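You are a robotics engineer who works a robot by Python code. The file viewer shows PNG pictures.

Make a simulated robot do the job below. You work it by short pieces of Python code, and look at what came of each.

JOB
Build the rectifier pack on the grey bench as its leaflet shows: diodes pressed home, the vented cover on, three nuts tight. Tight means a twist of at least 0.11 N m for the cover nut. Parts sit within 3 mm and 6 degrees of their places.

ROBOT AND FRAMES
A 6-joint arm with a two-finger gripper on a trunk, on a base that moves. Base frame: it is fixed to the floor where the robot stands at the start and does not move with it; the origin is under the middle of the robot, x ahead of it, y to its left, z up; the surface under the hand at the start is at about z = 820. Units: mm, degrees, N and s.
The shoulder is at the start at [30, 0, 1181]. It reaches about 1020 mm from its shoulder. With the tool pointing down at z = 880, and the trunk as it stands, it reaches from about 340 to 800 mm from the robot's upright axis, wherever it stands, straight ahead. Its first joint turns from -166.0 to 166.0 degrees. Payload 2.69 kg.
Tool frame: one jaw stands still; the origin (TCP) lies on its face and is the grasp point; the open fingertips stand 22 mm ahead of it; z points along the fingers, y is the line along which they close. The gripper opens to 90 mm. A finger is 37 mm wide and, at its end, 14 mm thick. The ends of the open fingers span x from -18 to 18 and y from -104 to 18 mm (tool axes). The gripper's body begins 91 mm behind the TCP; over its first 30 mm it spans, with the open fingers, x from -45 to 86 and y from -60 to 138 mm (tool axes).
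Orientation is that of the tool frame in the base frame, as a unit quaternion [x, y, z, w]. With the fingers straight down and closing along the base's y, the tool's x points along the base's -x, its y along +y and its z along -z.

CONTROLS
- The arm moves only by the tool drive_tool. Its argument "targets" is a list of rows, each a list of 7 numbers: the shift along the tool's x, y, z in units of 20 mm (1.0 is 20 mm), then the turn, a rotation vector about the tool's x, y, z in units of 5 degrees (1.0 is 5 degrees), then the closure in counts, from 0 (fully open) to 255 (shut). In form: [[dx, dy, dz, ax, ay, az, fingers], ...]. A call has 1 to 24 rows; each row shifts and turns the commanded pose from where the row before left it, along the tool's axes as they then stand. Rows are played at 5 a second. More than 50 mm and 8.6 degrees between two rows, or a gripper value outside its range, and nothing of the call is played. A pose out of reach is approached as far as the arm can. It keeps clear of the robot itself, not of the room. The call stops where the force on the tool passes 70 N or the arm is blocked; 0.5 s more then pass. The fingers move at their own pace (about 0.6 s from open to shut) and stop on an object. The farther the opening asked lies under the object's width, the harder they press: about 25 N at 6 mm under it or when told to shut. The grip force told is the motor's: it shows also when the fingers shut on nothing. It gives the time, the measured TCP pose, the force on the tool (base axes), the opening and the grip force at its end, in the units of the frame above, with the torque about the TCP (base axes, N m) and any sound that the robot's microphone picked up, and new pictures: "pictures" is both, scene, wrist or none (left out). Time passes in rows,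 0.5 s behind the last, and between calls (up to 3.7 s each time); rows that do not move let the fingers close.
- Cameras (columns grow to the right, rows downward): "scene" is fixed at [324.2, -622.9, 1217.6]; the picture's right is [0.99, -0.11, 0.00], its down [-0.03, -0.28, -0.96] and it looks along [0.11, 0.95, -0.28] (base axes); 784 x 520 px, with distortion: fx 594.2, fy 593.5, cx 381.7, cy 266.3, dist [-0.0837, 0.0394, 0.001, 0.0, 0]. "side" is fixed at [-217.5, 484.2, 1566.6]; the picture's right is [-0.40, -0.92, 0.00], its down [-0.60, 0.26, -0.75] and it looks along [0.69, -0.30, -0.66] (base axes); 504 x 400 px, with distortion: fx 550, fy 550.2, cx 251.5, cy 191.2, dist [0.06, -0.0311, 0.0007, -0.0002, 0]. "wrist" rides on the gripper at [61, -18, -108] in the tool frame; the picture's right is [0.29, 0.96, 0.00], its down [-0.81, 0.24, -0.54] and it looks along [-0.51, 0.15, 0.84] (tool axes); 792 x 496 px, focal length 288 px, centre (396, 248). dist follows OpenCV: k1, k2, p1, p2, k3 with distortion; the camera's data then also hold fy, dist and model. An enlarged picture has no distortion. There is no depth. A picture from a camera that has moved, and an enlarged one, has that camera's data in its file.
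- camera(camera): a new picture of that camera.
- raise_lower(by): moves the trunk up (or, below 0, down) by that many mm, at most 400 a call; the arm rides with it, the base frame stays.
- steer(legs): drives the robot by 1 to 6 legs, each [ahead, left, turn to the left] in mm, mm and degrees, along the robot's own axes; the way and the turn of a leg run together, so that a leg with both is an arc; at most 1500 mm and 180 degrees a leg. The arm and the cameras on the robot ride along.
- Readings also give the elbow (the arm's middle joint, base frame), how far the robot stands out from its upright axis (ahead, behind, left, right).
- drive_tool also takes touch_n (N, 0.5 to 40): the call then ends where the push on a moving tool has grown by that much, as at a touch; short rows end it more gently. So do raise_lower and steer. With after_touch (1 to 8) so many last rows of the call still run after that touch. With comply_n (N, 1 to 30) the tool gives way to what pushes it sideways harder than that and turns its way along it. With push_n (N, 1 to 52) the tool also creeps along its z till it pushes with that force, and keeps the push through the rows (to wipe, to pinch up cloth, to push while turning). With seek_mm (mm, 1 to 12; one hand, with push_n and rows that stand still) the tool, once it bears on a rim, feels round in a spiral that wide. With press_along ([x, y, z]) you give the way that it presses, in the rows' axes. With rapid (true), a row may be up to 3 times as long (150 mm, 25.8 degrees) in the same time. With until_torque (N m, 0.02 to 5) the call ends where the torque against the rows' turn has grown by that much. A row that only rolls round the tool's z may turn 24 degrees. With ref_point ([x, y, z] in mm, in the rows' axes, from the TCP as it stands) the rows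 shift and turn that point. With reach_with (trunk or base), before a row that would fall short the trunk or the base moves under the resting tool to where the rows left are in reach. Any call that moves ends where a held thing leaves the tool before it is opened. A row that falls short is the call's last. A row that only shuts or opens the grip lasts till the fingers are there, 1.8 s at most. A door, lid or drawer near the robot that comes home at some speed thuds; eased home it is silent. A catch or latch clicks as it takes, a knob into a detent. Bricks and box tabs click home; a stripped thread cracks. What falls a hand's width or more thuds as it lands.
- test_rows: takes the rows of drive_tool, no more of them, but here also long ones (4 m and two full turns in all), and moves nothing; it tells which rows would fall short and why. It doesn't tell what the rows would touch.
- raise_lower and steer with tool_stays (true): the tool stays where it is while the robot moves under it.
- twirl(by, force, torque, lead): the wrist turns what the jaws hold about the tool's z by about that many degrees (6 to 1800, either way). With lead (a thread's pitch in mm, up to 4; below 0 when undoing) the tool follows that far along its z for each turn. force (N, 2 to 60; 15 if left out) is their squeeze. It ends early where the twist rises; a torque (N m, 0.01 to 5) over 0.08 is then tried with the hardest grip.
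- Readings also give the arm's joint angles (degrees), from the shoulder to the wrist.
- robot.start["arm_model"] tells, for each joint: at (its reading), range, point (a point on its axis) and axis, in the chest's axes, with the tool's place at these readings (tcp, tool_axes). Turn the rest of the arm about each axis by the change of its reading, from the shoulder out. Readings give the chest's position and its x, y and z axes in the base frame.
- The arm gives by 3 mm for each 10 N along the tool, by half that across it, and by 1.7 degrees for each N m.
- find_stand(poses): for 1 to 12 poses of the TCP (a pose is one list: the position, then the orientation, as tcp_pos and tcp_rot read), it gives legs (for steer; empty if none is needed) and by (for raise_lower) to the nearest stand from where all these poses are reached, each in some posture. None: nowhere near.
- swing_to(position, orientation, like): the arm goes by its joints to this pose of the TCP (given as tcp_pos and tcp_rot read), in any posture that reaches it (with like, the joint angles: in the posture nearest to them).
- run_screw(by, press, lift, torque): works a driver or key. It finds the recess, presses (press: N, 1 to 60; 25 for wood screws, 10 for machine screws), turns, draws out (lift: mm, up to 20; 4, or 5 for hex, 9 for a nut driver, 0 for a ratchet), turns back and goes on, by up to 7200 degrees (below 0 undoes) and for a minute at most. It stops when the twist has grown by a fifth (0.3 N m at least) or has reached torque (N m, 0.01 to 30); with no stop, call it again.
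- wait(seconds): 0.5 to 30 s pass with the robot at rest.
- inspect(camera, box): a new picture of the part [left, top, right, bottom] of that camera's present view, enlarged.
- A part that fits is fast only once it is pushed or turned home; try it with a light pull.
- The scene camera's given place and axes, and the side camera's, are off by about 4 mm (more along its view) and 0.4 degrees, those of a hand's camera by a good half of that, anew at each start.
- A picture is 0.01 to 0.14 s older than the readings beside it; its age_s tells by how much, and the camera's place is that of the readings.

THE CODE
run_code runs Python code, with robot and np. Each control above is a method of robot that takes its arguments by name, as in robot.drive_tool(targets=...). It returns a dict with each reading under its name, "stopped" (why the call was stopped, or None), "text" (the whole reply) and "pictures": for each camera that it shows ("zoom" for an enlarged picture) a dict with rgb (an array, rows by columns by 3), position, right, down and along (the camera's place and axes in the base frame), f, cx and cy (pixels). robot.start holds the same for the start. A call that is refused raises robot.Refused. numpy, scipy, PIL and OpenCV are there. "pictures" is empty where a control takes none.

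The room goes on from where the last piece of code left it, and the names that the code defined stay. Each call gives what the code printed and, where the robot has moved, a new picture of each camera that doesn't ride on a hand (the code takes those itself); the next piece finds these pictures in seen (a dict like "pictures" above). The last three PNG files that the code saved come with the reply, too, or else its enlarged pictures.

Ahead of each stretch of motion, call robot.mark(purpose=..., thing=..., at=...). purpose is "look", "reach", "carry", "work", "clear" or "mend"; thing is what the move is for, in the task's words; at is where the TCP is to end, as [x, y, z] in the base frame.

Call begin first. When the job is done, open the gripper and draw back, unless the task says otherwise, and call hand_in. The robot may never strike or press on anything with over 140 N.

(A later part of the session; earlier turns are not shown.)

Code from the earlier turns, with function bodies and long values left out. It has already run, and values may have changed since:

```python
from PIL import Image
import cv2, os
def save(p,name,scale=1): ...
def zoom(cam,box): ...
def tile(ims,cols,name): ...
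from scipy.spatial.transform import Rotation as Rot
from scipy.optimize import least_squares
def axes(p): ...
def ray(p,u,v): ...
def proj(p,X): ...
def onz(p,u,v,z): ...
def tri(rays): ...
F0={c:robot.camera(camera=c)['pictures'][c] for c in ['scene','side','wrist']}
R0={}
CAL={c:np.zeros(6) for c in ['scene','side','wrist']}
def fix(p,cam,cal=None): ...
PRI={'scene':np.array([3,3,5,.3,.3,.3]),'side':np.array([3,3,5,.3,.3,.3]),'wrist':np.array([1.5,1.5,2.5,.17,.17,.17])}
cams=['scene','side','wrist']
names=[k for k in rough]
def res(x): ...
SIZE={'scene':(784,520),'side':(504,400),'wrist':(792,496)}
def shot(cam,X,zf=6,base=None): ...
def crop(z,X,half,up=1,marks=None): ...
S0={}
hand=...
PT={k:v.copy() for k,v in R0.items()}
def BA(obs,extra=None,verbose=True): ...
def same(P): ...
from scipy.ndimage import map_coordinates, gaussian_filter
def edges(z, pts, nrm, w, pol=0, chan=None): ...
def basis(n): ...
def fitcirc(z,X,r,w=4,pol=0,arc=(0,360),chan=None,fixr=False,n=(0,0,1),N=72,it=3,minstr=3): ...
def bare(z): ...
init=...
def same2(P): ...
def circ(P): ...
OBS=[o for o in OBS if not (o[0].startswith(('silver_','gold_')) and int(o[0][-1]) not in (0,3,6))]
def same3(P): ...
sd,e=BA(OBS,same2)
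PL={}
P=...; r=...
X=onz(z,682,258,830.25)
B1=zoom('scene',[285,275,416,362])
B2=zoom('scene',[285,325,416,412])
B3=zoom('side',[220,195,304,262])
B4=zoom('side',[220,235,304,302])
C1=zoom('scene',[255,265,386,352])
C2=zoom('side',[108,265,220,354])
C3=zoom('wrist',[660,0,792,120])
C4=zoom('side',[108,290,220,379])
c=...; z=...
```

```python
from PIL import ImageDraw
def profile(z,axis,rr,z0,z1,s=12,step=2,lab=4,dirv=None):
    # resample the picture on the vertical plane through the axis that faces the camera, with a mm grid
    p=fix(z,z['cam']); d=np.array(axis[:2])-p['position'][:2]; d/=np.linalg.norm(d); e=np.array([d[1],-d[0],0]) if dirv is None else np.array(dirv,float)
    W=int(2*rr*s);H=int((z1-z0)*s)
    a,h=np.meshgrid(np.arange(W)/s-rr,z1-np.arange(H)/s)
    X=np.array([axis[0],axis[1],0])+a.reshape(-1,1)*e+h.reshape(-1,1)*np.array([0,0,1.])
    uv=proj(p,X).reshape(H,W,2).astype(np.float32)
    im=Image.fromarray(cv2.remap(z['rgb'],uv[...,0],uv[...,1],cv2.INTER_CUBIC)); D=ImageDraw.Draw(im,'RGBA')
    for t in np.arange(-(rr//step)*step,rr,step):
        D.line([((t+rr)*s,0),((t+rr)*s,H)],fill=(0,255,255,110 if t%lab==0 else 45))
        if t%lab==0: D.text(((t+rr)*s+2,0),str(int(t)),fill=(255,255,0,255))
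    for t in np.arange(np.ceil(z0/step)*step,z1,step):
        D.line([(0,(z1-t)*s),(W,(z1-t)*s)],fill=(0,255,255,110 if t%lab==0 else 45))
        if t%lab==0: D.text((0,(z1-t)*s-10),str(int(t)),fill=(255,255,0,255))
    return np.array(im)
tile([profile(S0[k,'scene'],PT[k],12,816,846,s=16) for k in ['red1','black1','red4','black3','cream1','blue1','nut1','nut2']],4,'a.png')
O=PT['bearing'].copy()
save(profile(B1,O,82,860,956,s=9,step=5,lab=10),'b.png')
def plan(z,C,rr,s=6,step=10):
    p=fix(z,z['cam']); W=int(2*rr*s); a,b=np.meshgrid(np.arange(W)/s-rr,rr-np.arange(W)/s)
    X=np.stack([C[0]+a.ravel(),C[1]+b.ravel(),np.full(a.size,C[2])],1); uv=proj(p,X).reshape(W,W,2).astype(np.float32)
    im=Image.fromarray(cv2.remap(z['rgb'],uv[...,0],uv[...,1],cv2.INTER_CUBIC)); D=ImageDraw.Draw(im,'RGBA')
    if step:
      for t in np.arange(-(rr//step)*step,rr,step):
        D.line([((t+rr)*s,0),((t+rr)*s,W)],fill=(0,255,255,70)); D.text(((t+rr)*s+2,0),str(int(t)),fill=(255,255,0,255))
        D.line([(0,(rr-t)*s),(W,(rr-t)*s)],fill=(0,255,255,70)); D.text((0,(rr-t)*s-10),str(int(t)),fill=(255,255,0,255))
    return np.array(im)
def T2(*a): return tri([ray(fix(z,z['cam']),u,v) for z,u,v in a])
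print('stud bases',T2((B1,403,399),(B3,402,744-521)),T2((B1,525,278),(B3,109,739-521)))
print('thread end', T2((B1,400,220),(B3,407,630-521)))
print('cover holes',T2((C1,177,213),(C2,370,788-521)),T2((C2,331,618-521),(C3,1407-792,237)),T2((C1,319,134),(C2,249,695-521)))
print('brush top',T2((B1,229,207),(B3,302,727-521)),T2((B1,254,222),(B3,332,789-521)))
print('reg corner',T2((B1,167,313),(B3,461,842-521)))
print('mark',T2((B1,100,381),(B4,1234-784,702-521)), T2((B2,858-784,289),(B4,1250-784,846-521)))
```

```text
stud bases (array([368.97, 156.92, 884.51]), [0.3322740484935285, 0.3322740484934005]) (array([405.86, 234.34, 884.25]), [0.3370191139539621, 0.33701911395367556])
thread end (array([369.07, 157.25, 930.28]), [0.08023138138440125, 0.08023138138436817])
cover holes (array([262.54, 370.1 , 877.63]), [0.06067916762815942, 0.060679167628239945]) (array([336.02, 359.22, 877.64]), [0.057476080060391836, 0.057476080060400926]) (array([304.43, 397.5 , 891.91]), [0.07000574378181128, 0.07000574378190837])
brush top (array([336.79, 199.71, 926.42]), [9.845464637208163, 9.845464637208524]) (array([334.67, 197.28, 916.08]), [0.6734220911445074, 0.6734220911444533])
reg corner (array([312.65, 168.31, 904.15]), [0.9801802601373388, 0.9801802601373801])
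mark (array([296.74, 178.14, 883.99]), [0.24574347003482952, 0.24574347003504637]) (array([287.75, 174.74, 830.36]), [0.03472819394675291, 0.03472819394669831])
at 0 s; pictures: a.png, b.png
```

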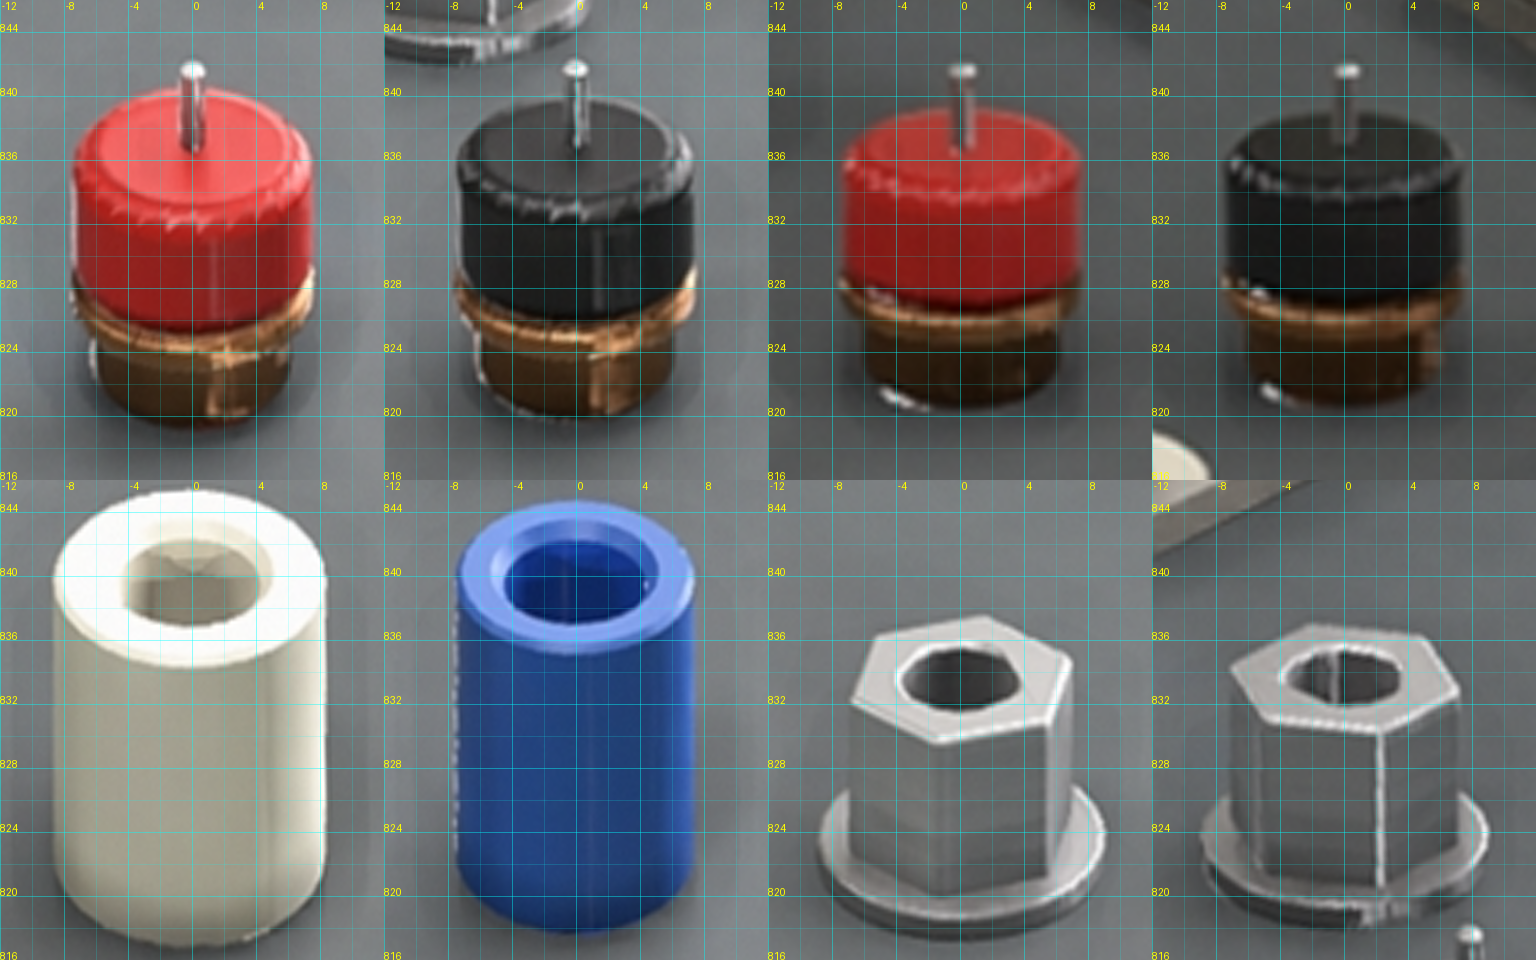

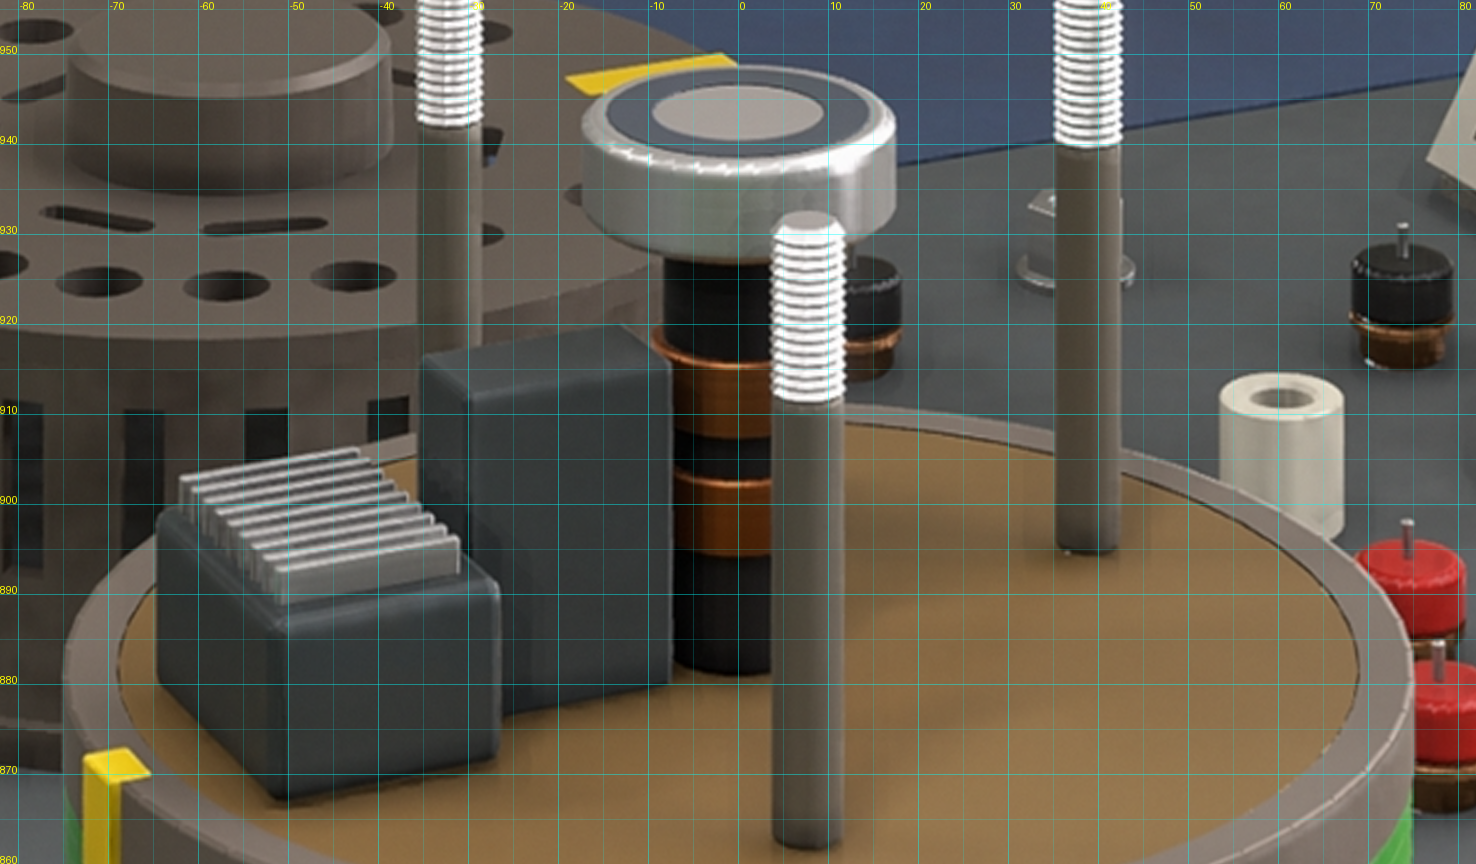

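```python
def rect(z,O,e1,e2,r1,r2,s=8,step=5,lab=10,raw=False):
    p=fix(z,z['cam']); W=int((r1[1]-r1[0])*s);H=int((r2[1]-r2[0])*s)
    a,b=np.meshgrid(np.arange(W)/s+r1[0],np.arange(H)/s+r2[0])
    X=np.array(O,float)+a.reshape(-1,1)*np.array(e1,float)+b.reshape(-1,1)*np.array(e2,float)
    uv=proj(p,X).reshape(H,W,2).astype(np.float32)
    im=cv2.remap(z['rgb'],uv[...,0],uv[...,1],cv2.INTER_CUBIC)
    if raw: return im
    im=Image.fromarray(im); D=ImageDraw.Draw(im,'RGBA')
    for t in np.arange(np.ceil(r1[0]/step)*step,r1[1],step):
        D.line([((t-r1[0])*s,0),((t-r1[0])*s,H)],fill=(0,255,255,110 if t%lab==0 else 45))
        if t%lab==0: D.text(((t-r1[0])*s+2,0),str(int(t)),fill=(255,255,0,255))
    for t in np.arange(np.ceil(r2[0]/step)*step,r2[1],step):
        D.line([(0,(t-r2[0])*s),(W,(t-r2[0])*s)],fill=(0,255,255,110 if t%lab==0 else 45))
        if t%lab==0: D.text((0,(t-r2[0])*s-10),str(int(t)),fill=(255,255,0,255))
    return np.array(im)
def bright(z,g=0.6):
    q=dict(z); q['rgb']=(255*(z['rgb']/255.)**g).astype(np.uint8); return q
ST=robot.start; P0=np.array(ST['tcp_pos']); Rt=Rot.from_quat(ST['tcp_rot']).as_matrix()
G1=zoom('scene',[420,50,620,183]); G1['cam']='scene'
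G2=zoom('wrist',[200,165,700,496]); G2['cam']='wrist'
G3=zoom('wrist',[0,80,480,460]); G3['cam']='wrist'
G4=zoom('side',[320,0,410,60]); G4['cam']='side'
ex,ey,ez=Rt.T
tile([rect(bright(G1),P0,-ex,ez,(-30,30),(-90,30)),rect(bright(G2),P0+14*ex,ey,ez,(-20,50),(-90,30)),rect(bright(G1),P0-95*ey,-ex,ez,(-30,30),(-90,30))],3,'a.png')
save(rect(bright(G3),P0+14*ex,ey,ez,(-130,20),(-100,30)),'b.png')
save(bright(G4),'c.png',2)
```

```text
at 0 s; pictures: a.png, b.png, c.png
```

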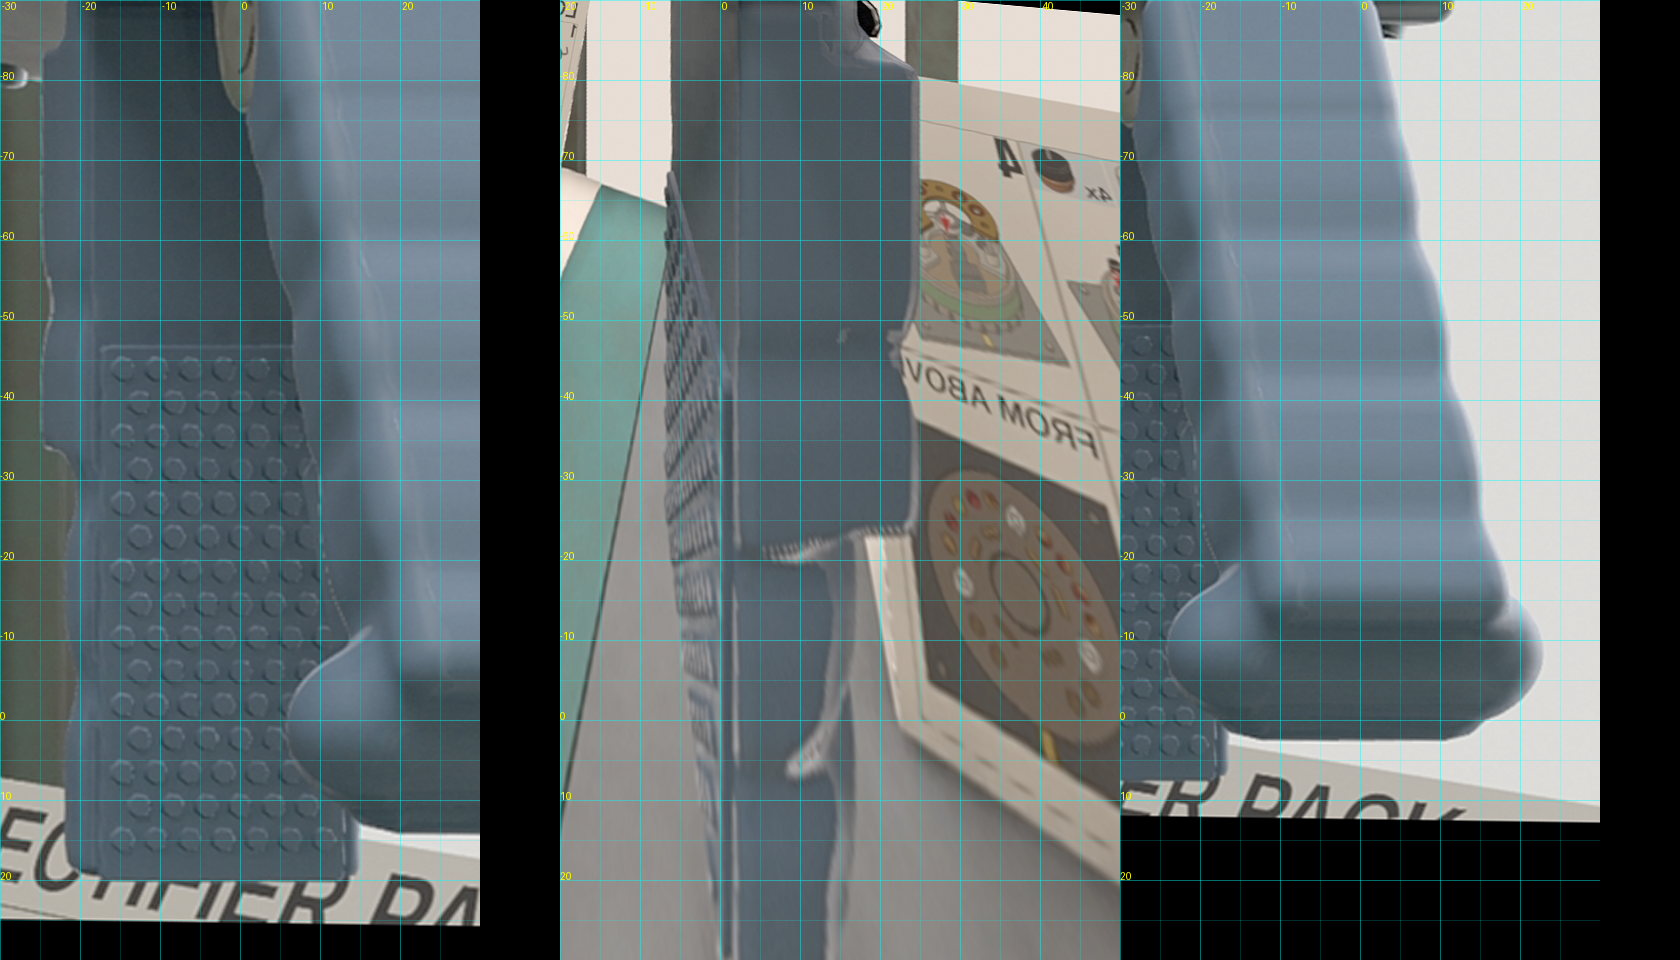

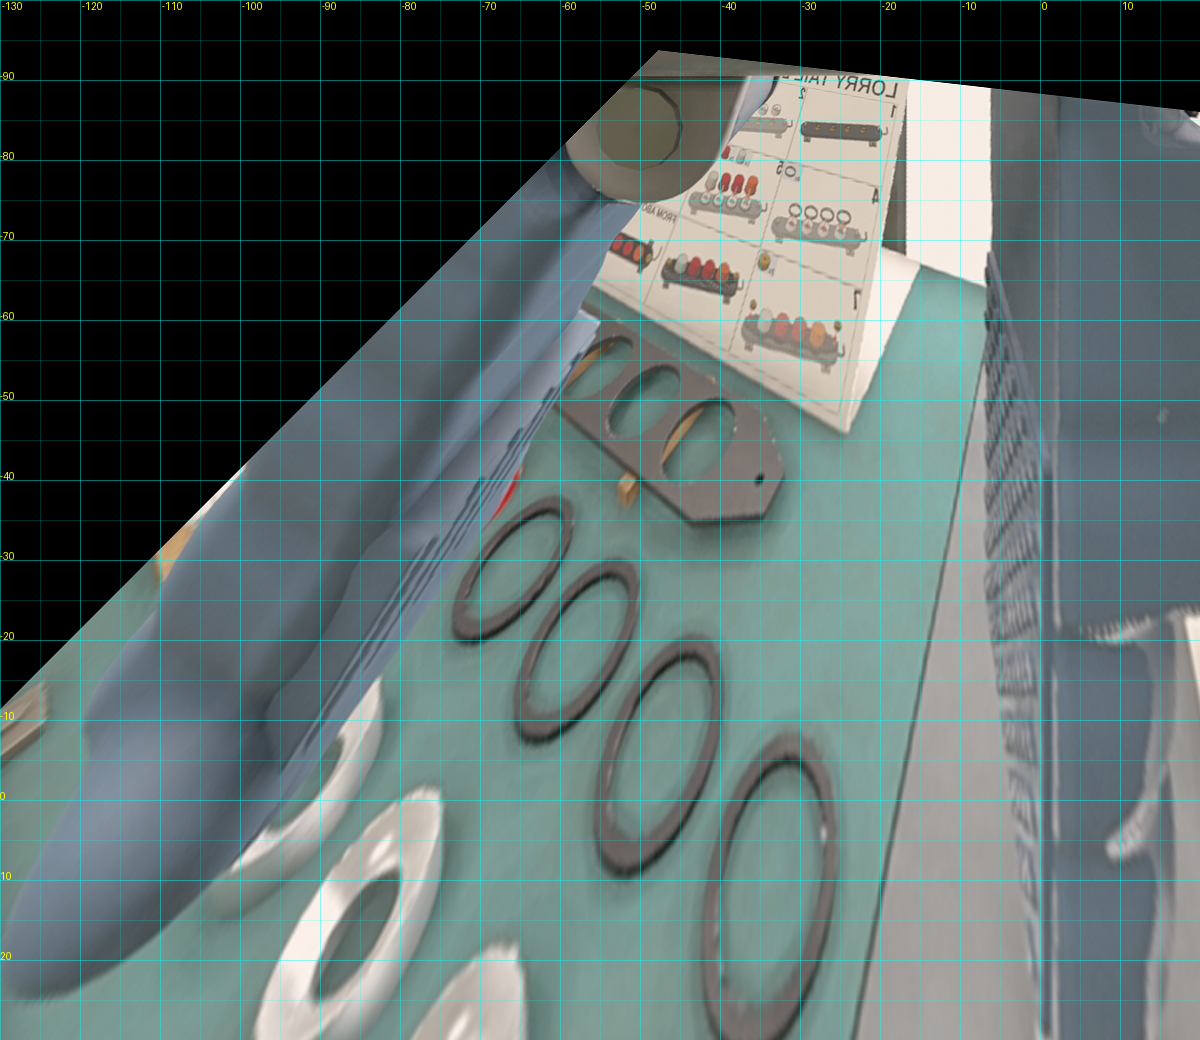

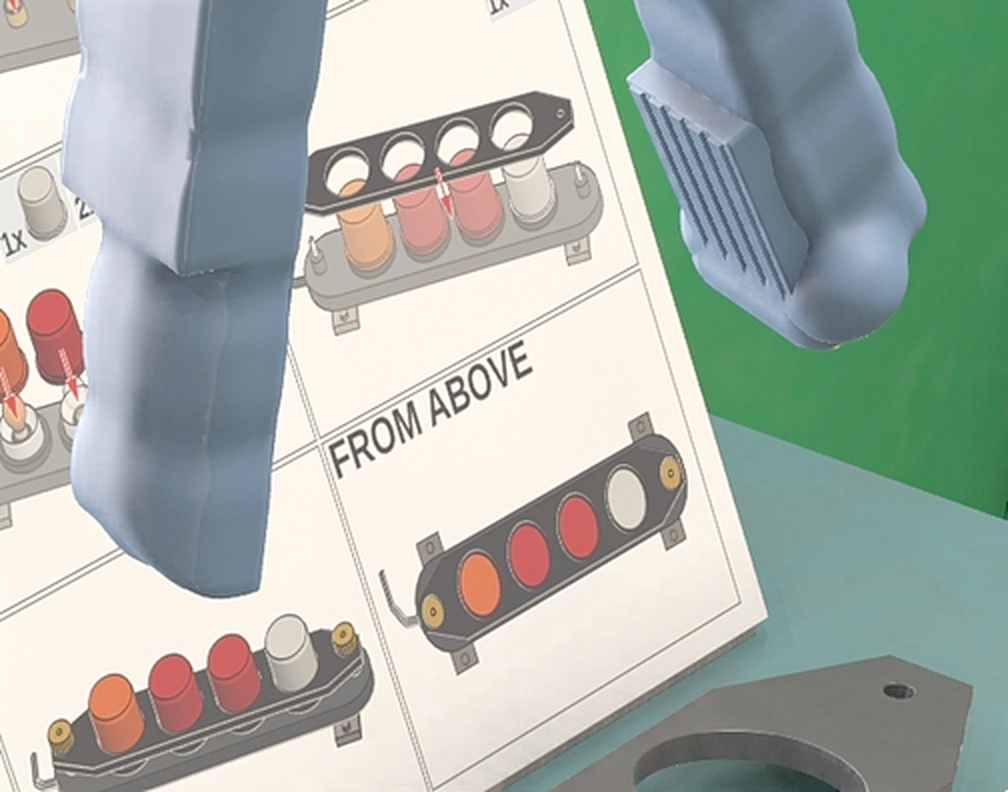

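```python
def TF(*a): return tri([ray(fix(F0[c],c),u,v) for c,u,v in a])
print('leaflet TR',TF(('scene',628,193),('side',179,29)))
print('leaflet BR',TF(('scene',540,371),('side',234,165),('wrist',453,225)))
print('leaflet BL',TF(('scene',398,295),('side',65,274),('wrist',714,201)))
print('leaflet TL', proj(fix(F0['side'],'side'),[onz(fix(F0['scene'],'scene'),461,166,zz) for zz in (1000,1020,1040)]))
print('tray',[onz(fix(F0['scene'],'scene'),u,v,822.5) for u,v in [(607,374),(653,392),(694,373)]])
print('plate corners',[onz(fix(F0['scene'],'scene'),u,v,830.3) for u,v in [(272,353),(316,401),(430,372)]])
print('leaflet2',TF(('side',290,107),('wrist',318,262)), [onz(fix(F0['wrist'],'wrist'),u,v,822.5) for u,v in [(318,262),(125,276)]])
# cover
for k,(u,v) in {'cov0':(331,618-521),'cov3':(370,788-521),'cov6':(114,783-521)}.items():
    f=fitcirc(C2,onz(fix(C2,'side'),u,v,877.6),4.6,w=3,pol=1); PT[k]=f['X']; print(k,f['X'],f['r'],f['mad'])
P=np.array([PT[k] for k in ['cov0','cov3','cov6']]); c,r=circ(P); print(c,r,np.degrees(np.arctan2(P[:,1]-c[1],P[:,0]-c[0])))
f=fitcirc(C2,[*c,877.6],73,w=8); print('cover rim',f['X'],f['r'],f['mad'])
f=fitcirc(C2,[*c,891.9],19,w=4); print('knob',f['X'],f['r'],f['mad'])
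print('cover mark',onz(fix(C2,'side'),137,620-521,877.6)-[*c,877.6])
save(plan(C2,[*c,877.6],80,s=5),'a.png')
tile([rect(bright(G2),P0+18.5*ex,ey,ez,(-20,50),(-90,30)),rect(bright(G3),P0+18.5*ex,ey,ez,(-130,-20),(-90,30))],2,'b.png')

LAST=dict(robot.start)
def Ryaw(psi,tilt=None):
    a=np.radians(psi); y=np.array([np.cos(a),np.sin(a),0]); z=np.array([0,0,-1.]); R=np.stack([np.cross(y,z),y,z],1)
    return R if tilt is None else R@Rot.from_rotvec(np.radians(tilt)).as_matrix()
def pose(r=None):
    r=r or LAST; return np.array(r['tcp_pos'],float),Rot.from_quat(r['tcp_rot']).as_matrix()
def yaw(R): return np.degrees(np.arctan2(R[1,1],R[0,1]))%360
def tiltof(R): return np.degrees(Rot.from_matrix(Ryaw(yaw(R)).T@R).as_rotvec())
def torows(p,R,poses):
    rows=[]
    for q,Q,g in poses:
        rows.append([*(R.T@(q-p)/20),*(np.degrees(Rot.from_matrix(R.T@Q).as_rotvec())/5),float(g)]); p,R=q,Q
    return [[float(v) for v in r] for r in rows]
def show(r):
    p,R=pose(r); print('t',r['t'],'tcp',p,'yaw %.2f'%yaw(R),'tilt',tiltof(R)[:2],'F',r['contact_force'],'T',r['wrist_torque'],'gap',r['finger_gap'],'grip',r['grasp_force'],'stopped',r['stopped'],'q',r['joint angles'])
```

```text
leaflet TR (array([ 786.56,  196.47, 1086.73]), [1.353623901249386, 1.3536239012494666])
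leaflet BR (array([648.05, 142.54, 828.16]), [1.8938933383483456, 2.071541510393687, 1.5335253084492475])
leaflet BL (array([486.12, 526.19, 828.58]), [0.651273373057545, 1.663863700727487, 1.9886529823260397])
leaflet TL [[-556.28  217.08]
 [-453.88  192.79]
 [-328.74  167.92]]
tray [array([752.2 , 135.01, 822.5 ]), array([790.98,  71.6 , 822.5 ]), array([887.66, 120.54, 822.5 ])]
plate corners [array([246.26, 252.87, 830.3 ]), array([315.41,  88.27, 830.3 ]), array([483.98, 158.67, 830.3 ])]
leaflet2 (array([790.49, -66.21, 832.87]), [2.3042810696181633, 2.3042810696182077]) [array([796.19, -68.76, 822.5 ]), array([ 936.52, -422.16,  822.5 ])]
cov0 [336.05 359.59 877.6 ] 4.851261424666297 0.10724388723888464
cov3 [262.72 370.31 877.6 ] 4.866762152999434 0.08603436435119392
cov6 [299.09 447.5  877.6 ] 4.877559664540465 0.08095932484435997
[304.21 397.93] 49.836162676356665 [ -50.29 -146.35   95.9 ]
cover rim [304.13 397.94 877.6 ] 74.67699325216076 0.1286738919661411
knob [304.27 397.97 891.9 ] 20.398477166541856 0.09594891718852097
cover mark [58.91 24.46  0.  ]
at 0 s; pictures: a.png, b.png
```

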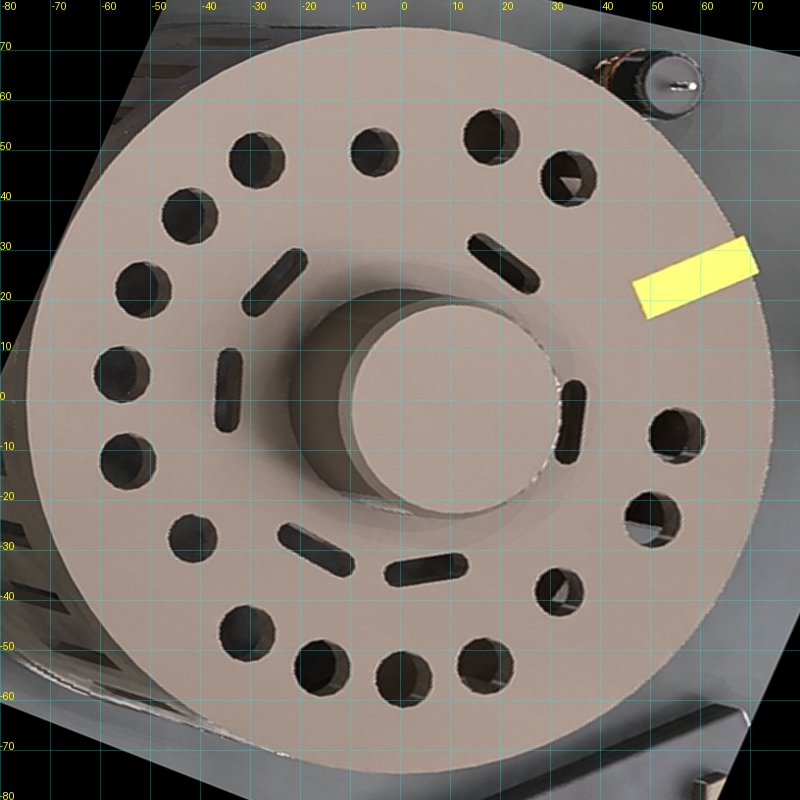

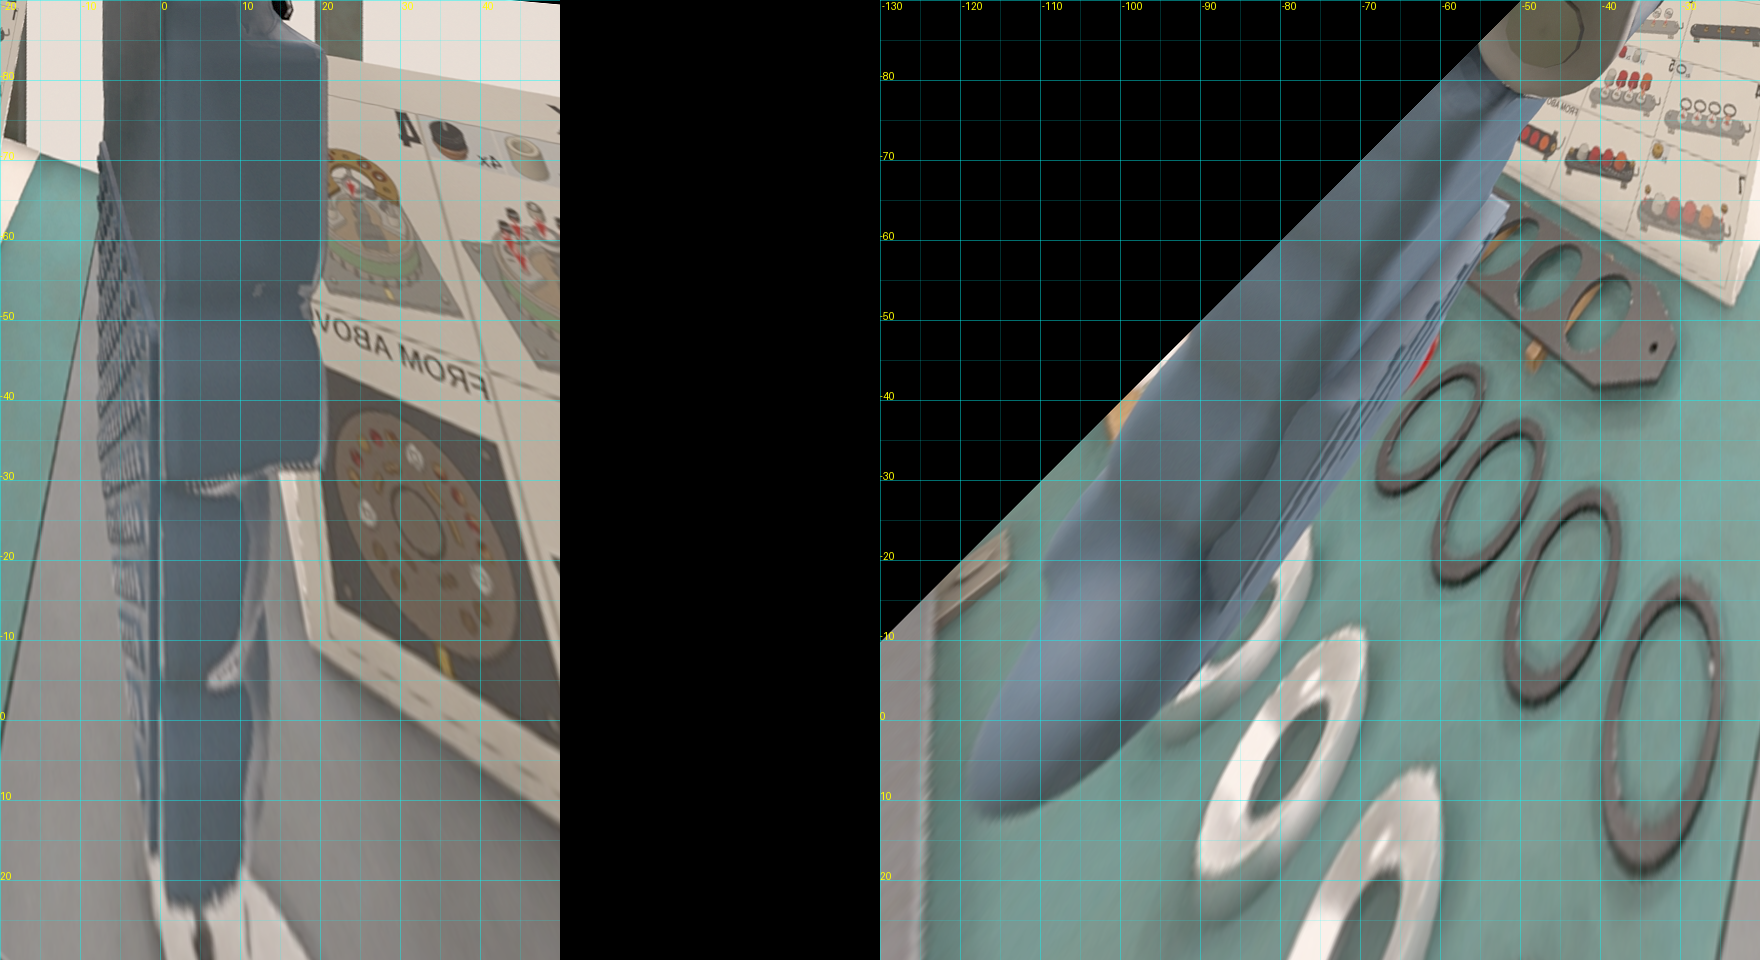

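```python
from scipy.interpolate import CubicSpline
GRIP=[0]
def run(rows,**kw):
    global LAST
    r=robot.drive_tool(targets=rows,**kw); LAST=r; GRIP[0]=rows[-1][6]; return r
def ease(n):
    t=np.arange(1,n+1)/n; return t-np.sin(2*np.pi*t)/(2*np.pi)*0.6
p,R=pose(); n=15; poses=[(p+(np.array([530,25,1100.])-p)*s,Ryaw(90+72*s),120*min(1,s*1.5)) for s in ease(n)]
rows=torows(p,R,poses)
print(robot.test_rows(targets=rows)['text'])
robot.mark(purpose='reach',thing='silver plate',at=[530,25,1100])
r=run(rows); print(r['text'])
H1=zoom('scene',[420,70,640,216]); H1['cam']='scene'; H1['tcp']=pose()
p,R=pose(); ex,ey,ez=R.T
H2=shot('scene',p-20*ey-25*ez,5); H2['tcp']=pose()
H3=zoom('wrist',[100,130,560,420]); H3['cam']='wrist'; H3['tcp']=pose()
save(rect(bright(H2),p+12*ex,ey,ez,(-90,40),(-100,35)),'a.png'); save(bright(H3),'b.png'); save(bright(H1),'c.png')
```

```text
every row is in reach
t: 4.1
tcp_pos: [529.1, 25.3, 1101.9]
tcp_rot: [-0.586, 0.81, -0.003, -0.001]
contact_force: [0.1, -0.4, -0.4]
wrist_torque: [-0.02, 0.01, 0.0]
finger_gap: 48.4
grasp_force: 0.0
joint angles: [-3.1, 20.6, 0.0, 108.6, -0.4, 50.6, -68.5]
elbow: [208.7, 9.1, 1545.7]
joints allow a turn about the tool's z of: [240.0, -100.0]
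trunk travel left (down, up): [-250.0, 290.0]
robot x, y, heading: [-1.6, 0.3, -0.1]
stands out: [597.0, 270.0, 270.0, 270.0]
chest position: [2.4, -0.7, 1180.7]
chest axes: [[1.0, 0.0, -0.0027], [0.0, 1.0, -0.0001], [0.0027, 0.0001, 1.0]]
at 4 s; pictures: scene, side, a.png, b.png, c.png
```

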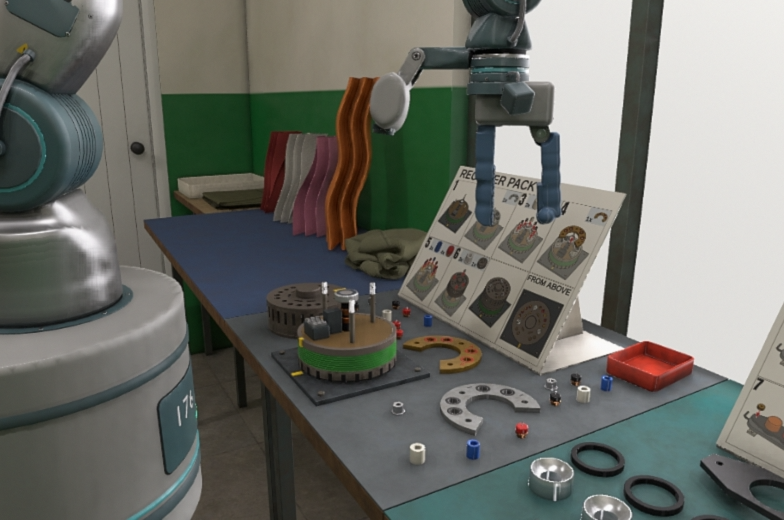

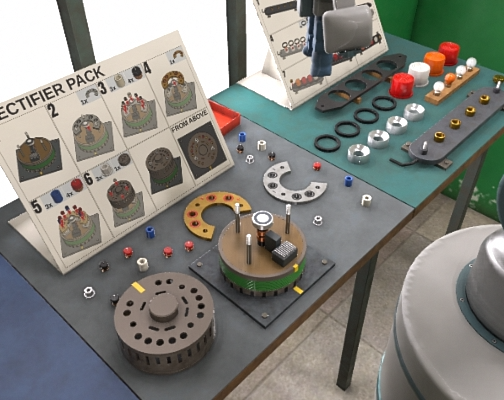

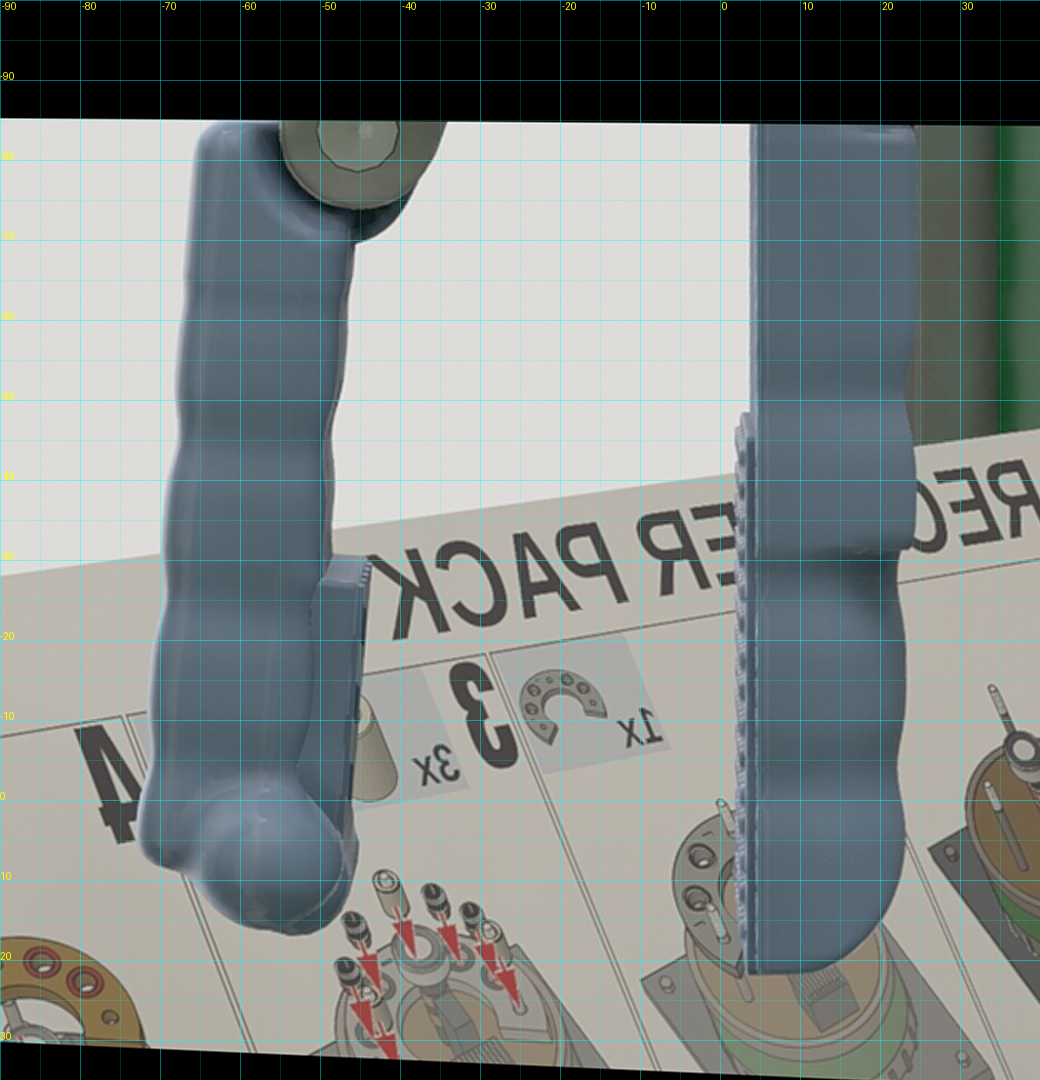

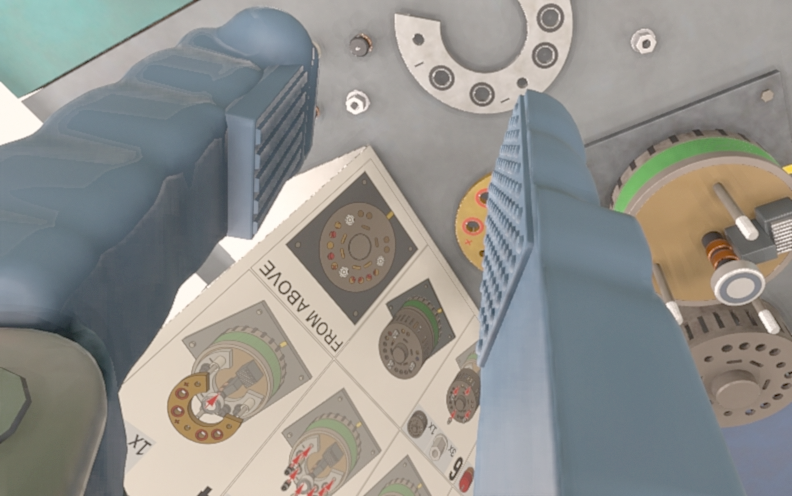

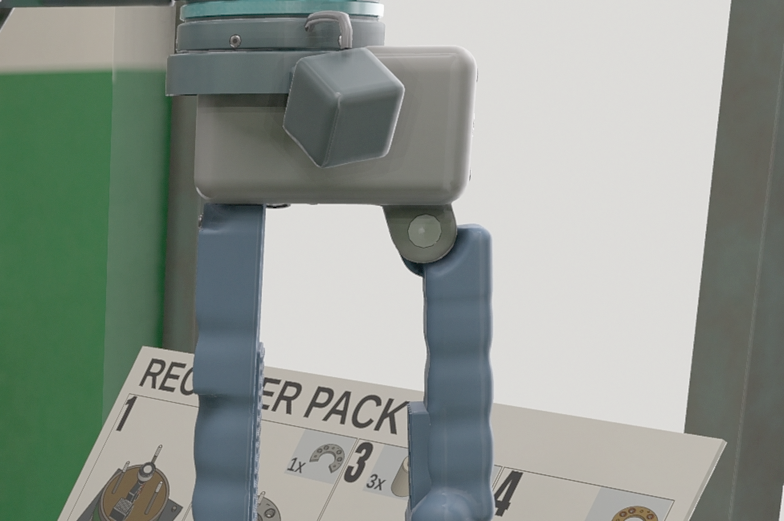

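```python
print(LAST['tcp_pos'],LAST['tcp_rot'],robot.start['tcp_rot'])
W1=robot.camera(camera='wrist')['pictures']['wrist']
print({k:(np.array(v).tolist()) for k,v in W1.items() if k!='rgb'})
for w,rr in [(F0['wrist'],robot.start),(W1,LAST)]:
    p,R=pose(rr); print(np.round(axes(w)@R,4).tolist(),(w['position']-p)@R)
FEAT={}
for pl in ['silver','gold']:
    for i in range(7): FEAT[f'{pl}_{i}']=(4.6,1) if i in (0,3,6) else (10.4,1 if pl=='silver' else 0)
FEAT['bearing']=(9.5,-1)
for k in ['cov0','cov3','cov6']:
    FEAT[k]=(4.87,1); f=fitcirc(C2,PT[k],4.87,w=3,pol=1); OBS.append((k,'side',bare(C2),f['uv'],0.5))
    if k!='cov6':
        z=C1 if k=='cov3' else C3; f=fitcirc(z,PT[k],4.87,w=4,pol=1); print(k,f['r'],f['mad'],f['n']); OBS.append((k,z['cam'],bare(z),f['uv'],0.7))
def observe(keys,cam='wrist',tag=None,w=8,add=True,base=None,quiet=False):
    base=base or robot.camera(camera=cam)['pictures'][cam]; W,H=SIZE[cam]; out={}; ims=[]
    for k in keys:
        u,v=proj(fix(base,cam),PT[k])[0]
        if not(8<u<W-8 and 8<v<H-8): continue
        r,pol=FEAT[k]; d=(PT[k]-base['position'])@base['along']
        zf=float(np.clip(H/(4.5*r*base['f']/d),1.5,6))
        z=shot(cam,PT[k],zf,base=base); ww=min(w*2,max(3,0.35*r*z['f']/d)); f=fitcirc(z,PT[k],r,w=ww,pol=pol)
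        good=abs(f['r']-r)<0.2 and f['mad']<0.25 and f['n']>58
        if not quiet: print(k,'d',f['X']-PT[k],'r %.2f mad %.2f n %d'%(f['r'],f['mad'],f['n']),'OK' if good else '--')
        if good:
            out[k]=f; b=bare(z); b['tag']=tag
            if add: OBS.append((k,cam,b,f['uv'],0.5))
    return out
o=observe(list(FEAT),tag='p1')
save(W1,'a.png')
```

```text
[529.1, 25.3, 1101.9] [-0.586, 0.81, -0.003, -0.001] [0.0, 1.0, 0.0, 0.0]
{'position': [525.2, -38.6, 1210.4], 'right': [-0.9997, 0.0272, -0.0012], 'down': [0.0224, 0.847, 0.5312], 'along': [0.0154, 0.531, -0.8472], 'f': 288.3, 'cx': 396.0, 'cy': 248.0, 'age_s': 0.032}
[[0.2869, 0.958, 0.0004], [-0.8089, 0.2424, -0.5356], [-0.5131, 0.1533, 0.8445]] [  61.1  -17.9 -108.8]
[[0.2869, 0.958, -0.0009], [-0.8087, 0.2417, -0.5363], [-0.5135, 0.1546, 0.844]] [  62.47  -16.69 -108.12]
cov0 4.849681293334942 0.10192222269893447 72
cov3 4.826717962482611 0.05244193969307172 72
silver_0 d [ 2.42 -2.22  0.  ] r 4.35 mad 0.42 n 55 --
silver_1 d [ 2.22 -2.01  0.  ] r 10.36 mad 0.07 n 72 OK
silver_2 d [ 2.24 -2.01  0.  ] r 10.34 mad 0.09 n 72 OK
silver_3 d [ 2.51 -2.45  0.  ] r 4.20 mad 0.51 n 53 --
silver_4 d [ 2.29 -2.01  0.  ] r 10.34 mad 0.08 n 72 OK
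silver_5 d [ 2.27 -2.    0.  ] r 10.35 mad 0.10 n 72 OK
silver_6 d [ 2.25 -1.92  0.  ] r 4.60 mad 0.12 n 71 OK
gold_0 d [0. 0. 0.] r 4.60 mad nan n 0 --
gold_1 d [2.91 0.35 0.  ] r 9.00 mad 1.38 n 39 --
gold_2 d [-1.68 -0.72  0.  ] r 8.88 mad 1.96 n 56 --
gold_3 d [ 1.11 -0.77  0.  ] r 3.79 mad 0.31 n 22 --
gold_4 d [-0.61 -1.14  0.  ] r 9.60 mad 1.71 n 61 --
gold_5 d [-0.78 -2.09  0.  ] r 9.52 mad 1.88 n 65 --
gold_6 d [-0.88  2.    0.  ] r 5.30 mad 0.63 n 19 --
bearing d [ 2.16 -2.02  0.  ] r 9.43 mad 0.15 n 72 OK
cov0 d [ 2.28 -2.55  0.  ] r 4.81 mad 0.09 n 72 OK
cov3 d [ 2.25 -2.58  0.  ] r 4.83 mad 0.10 n 72 OK
cov6 d [ 2.4  -2.72  0.  ] r 4.81 mad 0.12 n 72 OK
at 4 s; pictures: a.png
```

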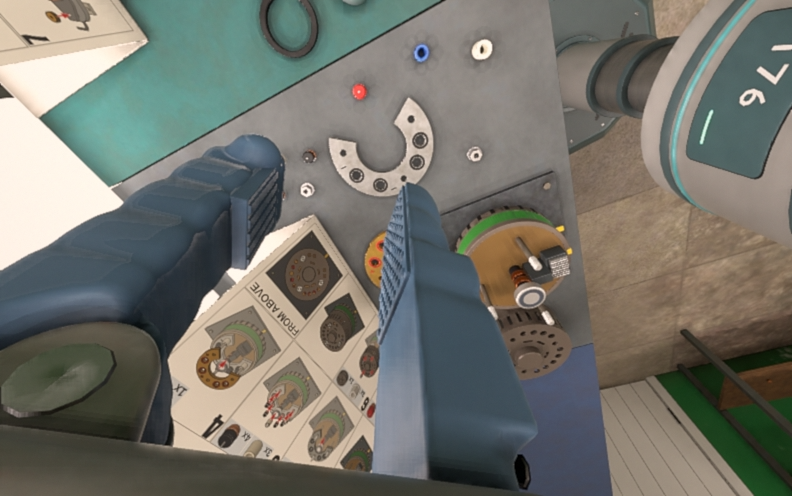

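```python
for o_ in OBS:
    if o_[1]=='wrist' and 'tag' not in o_[2]: o_[2]['tag']='p0'
TAG={}
def fix(p,cam,cal=None):
    if p.get('fixed'): return p
    cal=CAL[cam] if cal is None else cal
    if cam=='wrist' and p.get('tag') in TAG: cal=cal+TAG[p['tag']]
    A=axes(p); U,_,Vt=np.linalg.svd(A); A=U@Vt
    q=dict(p); q['position']=np.array(p['position'],float)+cal[:3]@A
    q['right'],q['down'],q['along']=Rot.from_rotvec(np.radians(cal[3:])).as_matrix().T@A
    q['fixed']=True
    return q
TPRI=np.array([.8,.8,.8,.1,.1,.1])
def BA(obs,extra=None,verbose=True):
    nm=sorted({o[0] for o in obs}); ix={k:i for i,k in enumerate(nm)}
    tags=sorted({o[2]['tag'] for o in obs if o[1]=='wrist'}); nt=len(tags); n0=18+6*nt
    pre=[]
    for k,c,p,uv,sg in obs:
        A=axes(p); U,_,Vt=np.linalg.svd(A); A=U@Vt
        pre.append((ix[k],cams.index(c),A,np.array(p['position'],float),np.array([(uv[0]-p['cx'])/p['f'],(uv[1]-p['cy'])/p['f']]),p['f']/sg,tags.index(p['tag']) if c=='wrist' else nt))
    I,C,AA,PP,NN,WW,TT=[np.array([q[j] for q in pre]) for j in range(7)]
    pri=np.concatenate([PRI[c] for c in cams]+[TPRI]*nt); X0=np.array([PT[k] for k in nm])
    def f(x):
        cal=x[:18].reshape(3,6)[C]+np.vstack([x[18:n0].reshape(-1,6),np.zeros(6)])[TT]; X=x[n0:].reshape(-1,3)
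        Rm=Rot.from_rotvec(np.radians(cal[:,3:])).as_matrix()
        cc=np.einsum('nji,nj->ni',Rm,np.einsum('nij,nj->ni',AA,X[I]-PP)-cal[:,:3])
        e=(cc[:,:2]/cc[:,2:]-NN)*WW[:,None]
        out=[e.ravel(),x[:n0]/pri,((X-X0)/50).ravel()]
        if extra: out.append(np.array(extra({k:X[i] for k,i in ix.items()})))
        return np.concatenate(out)
    s=least_squares(f,np.concatenate([CAL[c] for c in cams]+[TAG.get(t,np.zeros(6)) for t in tags]+[X0.ravel()]),loss='soft_l1',f_scale=1.5)
    sd=np.sqrt(np.diag(np.linalg.inv(s.jac.T@s.jac)))
    for i,c in enumerate(cams):
        CAL[c]=s.x[6*i:6*i+6]
        if verbose: print(c,CAL[c],'+-',sd[6*i:6*i+6])
    for i,t in enumerate(tags):
        TAG[t]=s.x[18+6*i:24+6*i]
        if verbose: print(t,TAG[t])
    for k,i in ix.items(): PT[k]=s.x[n0+3*i:n0+3+3*i]
    e=s.fun[:2*len(obs)].reshape(-1,2)
    if verbose:
        print('rms',e.std()); print('worst',[(obs[i][0],obs[i][1],np.round(e[i],1).tolist()) for i in np.argsort(-np.linalg.norm(e,axis=1))[:5]])
    return {k:sd[n0+3*i:n0+3+3*i] for k,i in ix.items()},e
sd,e=BA(OBS,same3)
for k in ['cream1','black2','nut3','studA','studB','studC','bearing','silver_0','gold_0','cov0']: print(k,PT[k],sd[k])
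p,R=pose(); ex,ey,ez=R.T
K1=shot('wrist',p+16*ex+22*ez,6); K2=shot('wrist',p+16*ex-47*ez,6); K3=shot('wrist',p-16*ex-47*ez,6); K4=zoom('wrist',[200,130,332,213]); K4['cam']='wrist'
K5=zoom('wrist',[200,190,332,273]); K5['cam']='wrist'; K6=zoom('wrist',[0,300,200,425]); K6['cam']='wrist'
for k in [K1,K2,K3,K4,K5,K6,H3]: k['tag']='p1'
tile([bright(k) for k in [K1,K2,K3,K4,K5,K6]],2,'a.png')
H4=shot('scene',p-20*ey-60*ez,6); H5=shot('scene',p-20*ey-10*ez,6)
tile([bright(H4),bright(H5)],1,'b.png')
```

```text
scene [  2.48   0.25 -10.08   0.39   0.02  -0.04] +- [1.59 1.68 1.45 0.03 0.11 0.05]
side [ 1.05 -0.84  0.66 -0.03  0.04  0.24] +- [1.9  1.67 1.81 0.05 0.1  0.08]
wrist [ 0.97  0.91  2.31  0.08 -0.09  0.03] +- [0.93 1.09 1.66 0.09 0.1  0.11]
p0 [-0.01  0.14 -0.06  0.03 -0.02  0.01]
p1 [ 0.27  0.1   0.27  0.   -0.01  0.  ]
rms 0.25695693692343524
worst [('red2', 'side', [-0.6, -0.9]), ('red2', 'scene', [-0.8, 0.4]), ('studB', 'side', [-0.7, -0.3]), ('cov0', 'wrist', [0.4, 0.7]), ('cream1', 'wrist', [0.3, -0.7])]
cream1 [431.73 -50.05 838.31] [1.   1.02 1.77]
black2 [693.   110.83 839.92] [1.1  1.18 1.78]
nut3 [430.71 497.57 831.99] [1.46 1.19 1.78]
studA [407.6  235.14 947.18] [1.09 1.02 1.74]
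studB [371.08 157.92 947.15] [1.04 1.01 1.74]
studC [334.41 245.97 947.15] [1.15 1.06 1.74]
bearing [366.05 207.52 942.14] [1.09 0.99 1.74]
silver_0 [508.04  17.1  828.63] [1.   1.01 1.77]
gold_0 [484.72 270.66 828.63] [1.16 1.03 1.77]
cov0 [337.76 360.86 875.91] [1.27 1.09 1.76]
at 4 s; pictures: a.png, b.png
```

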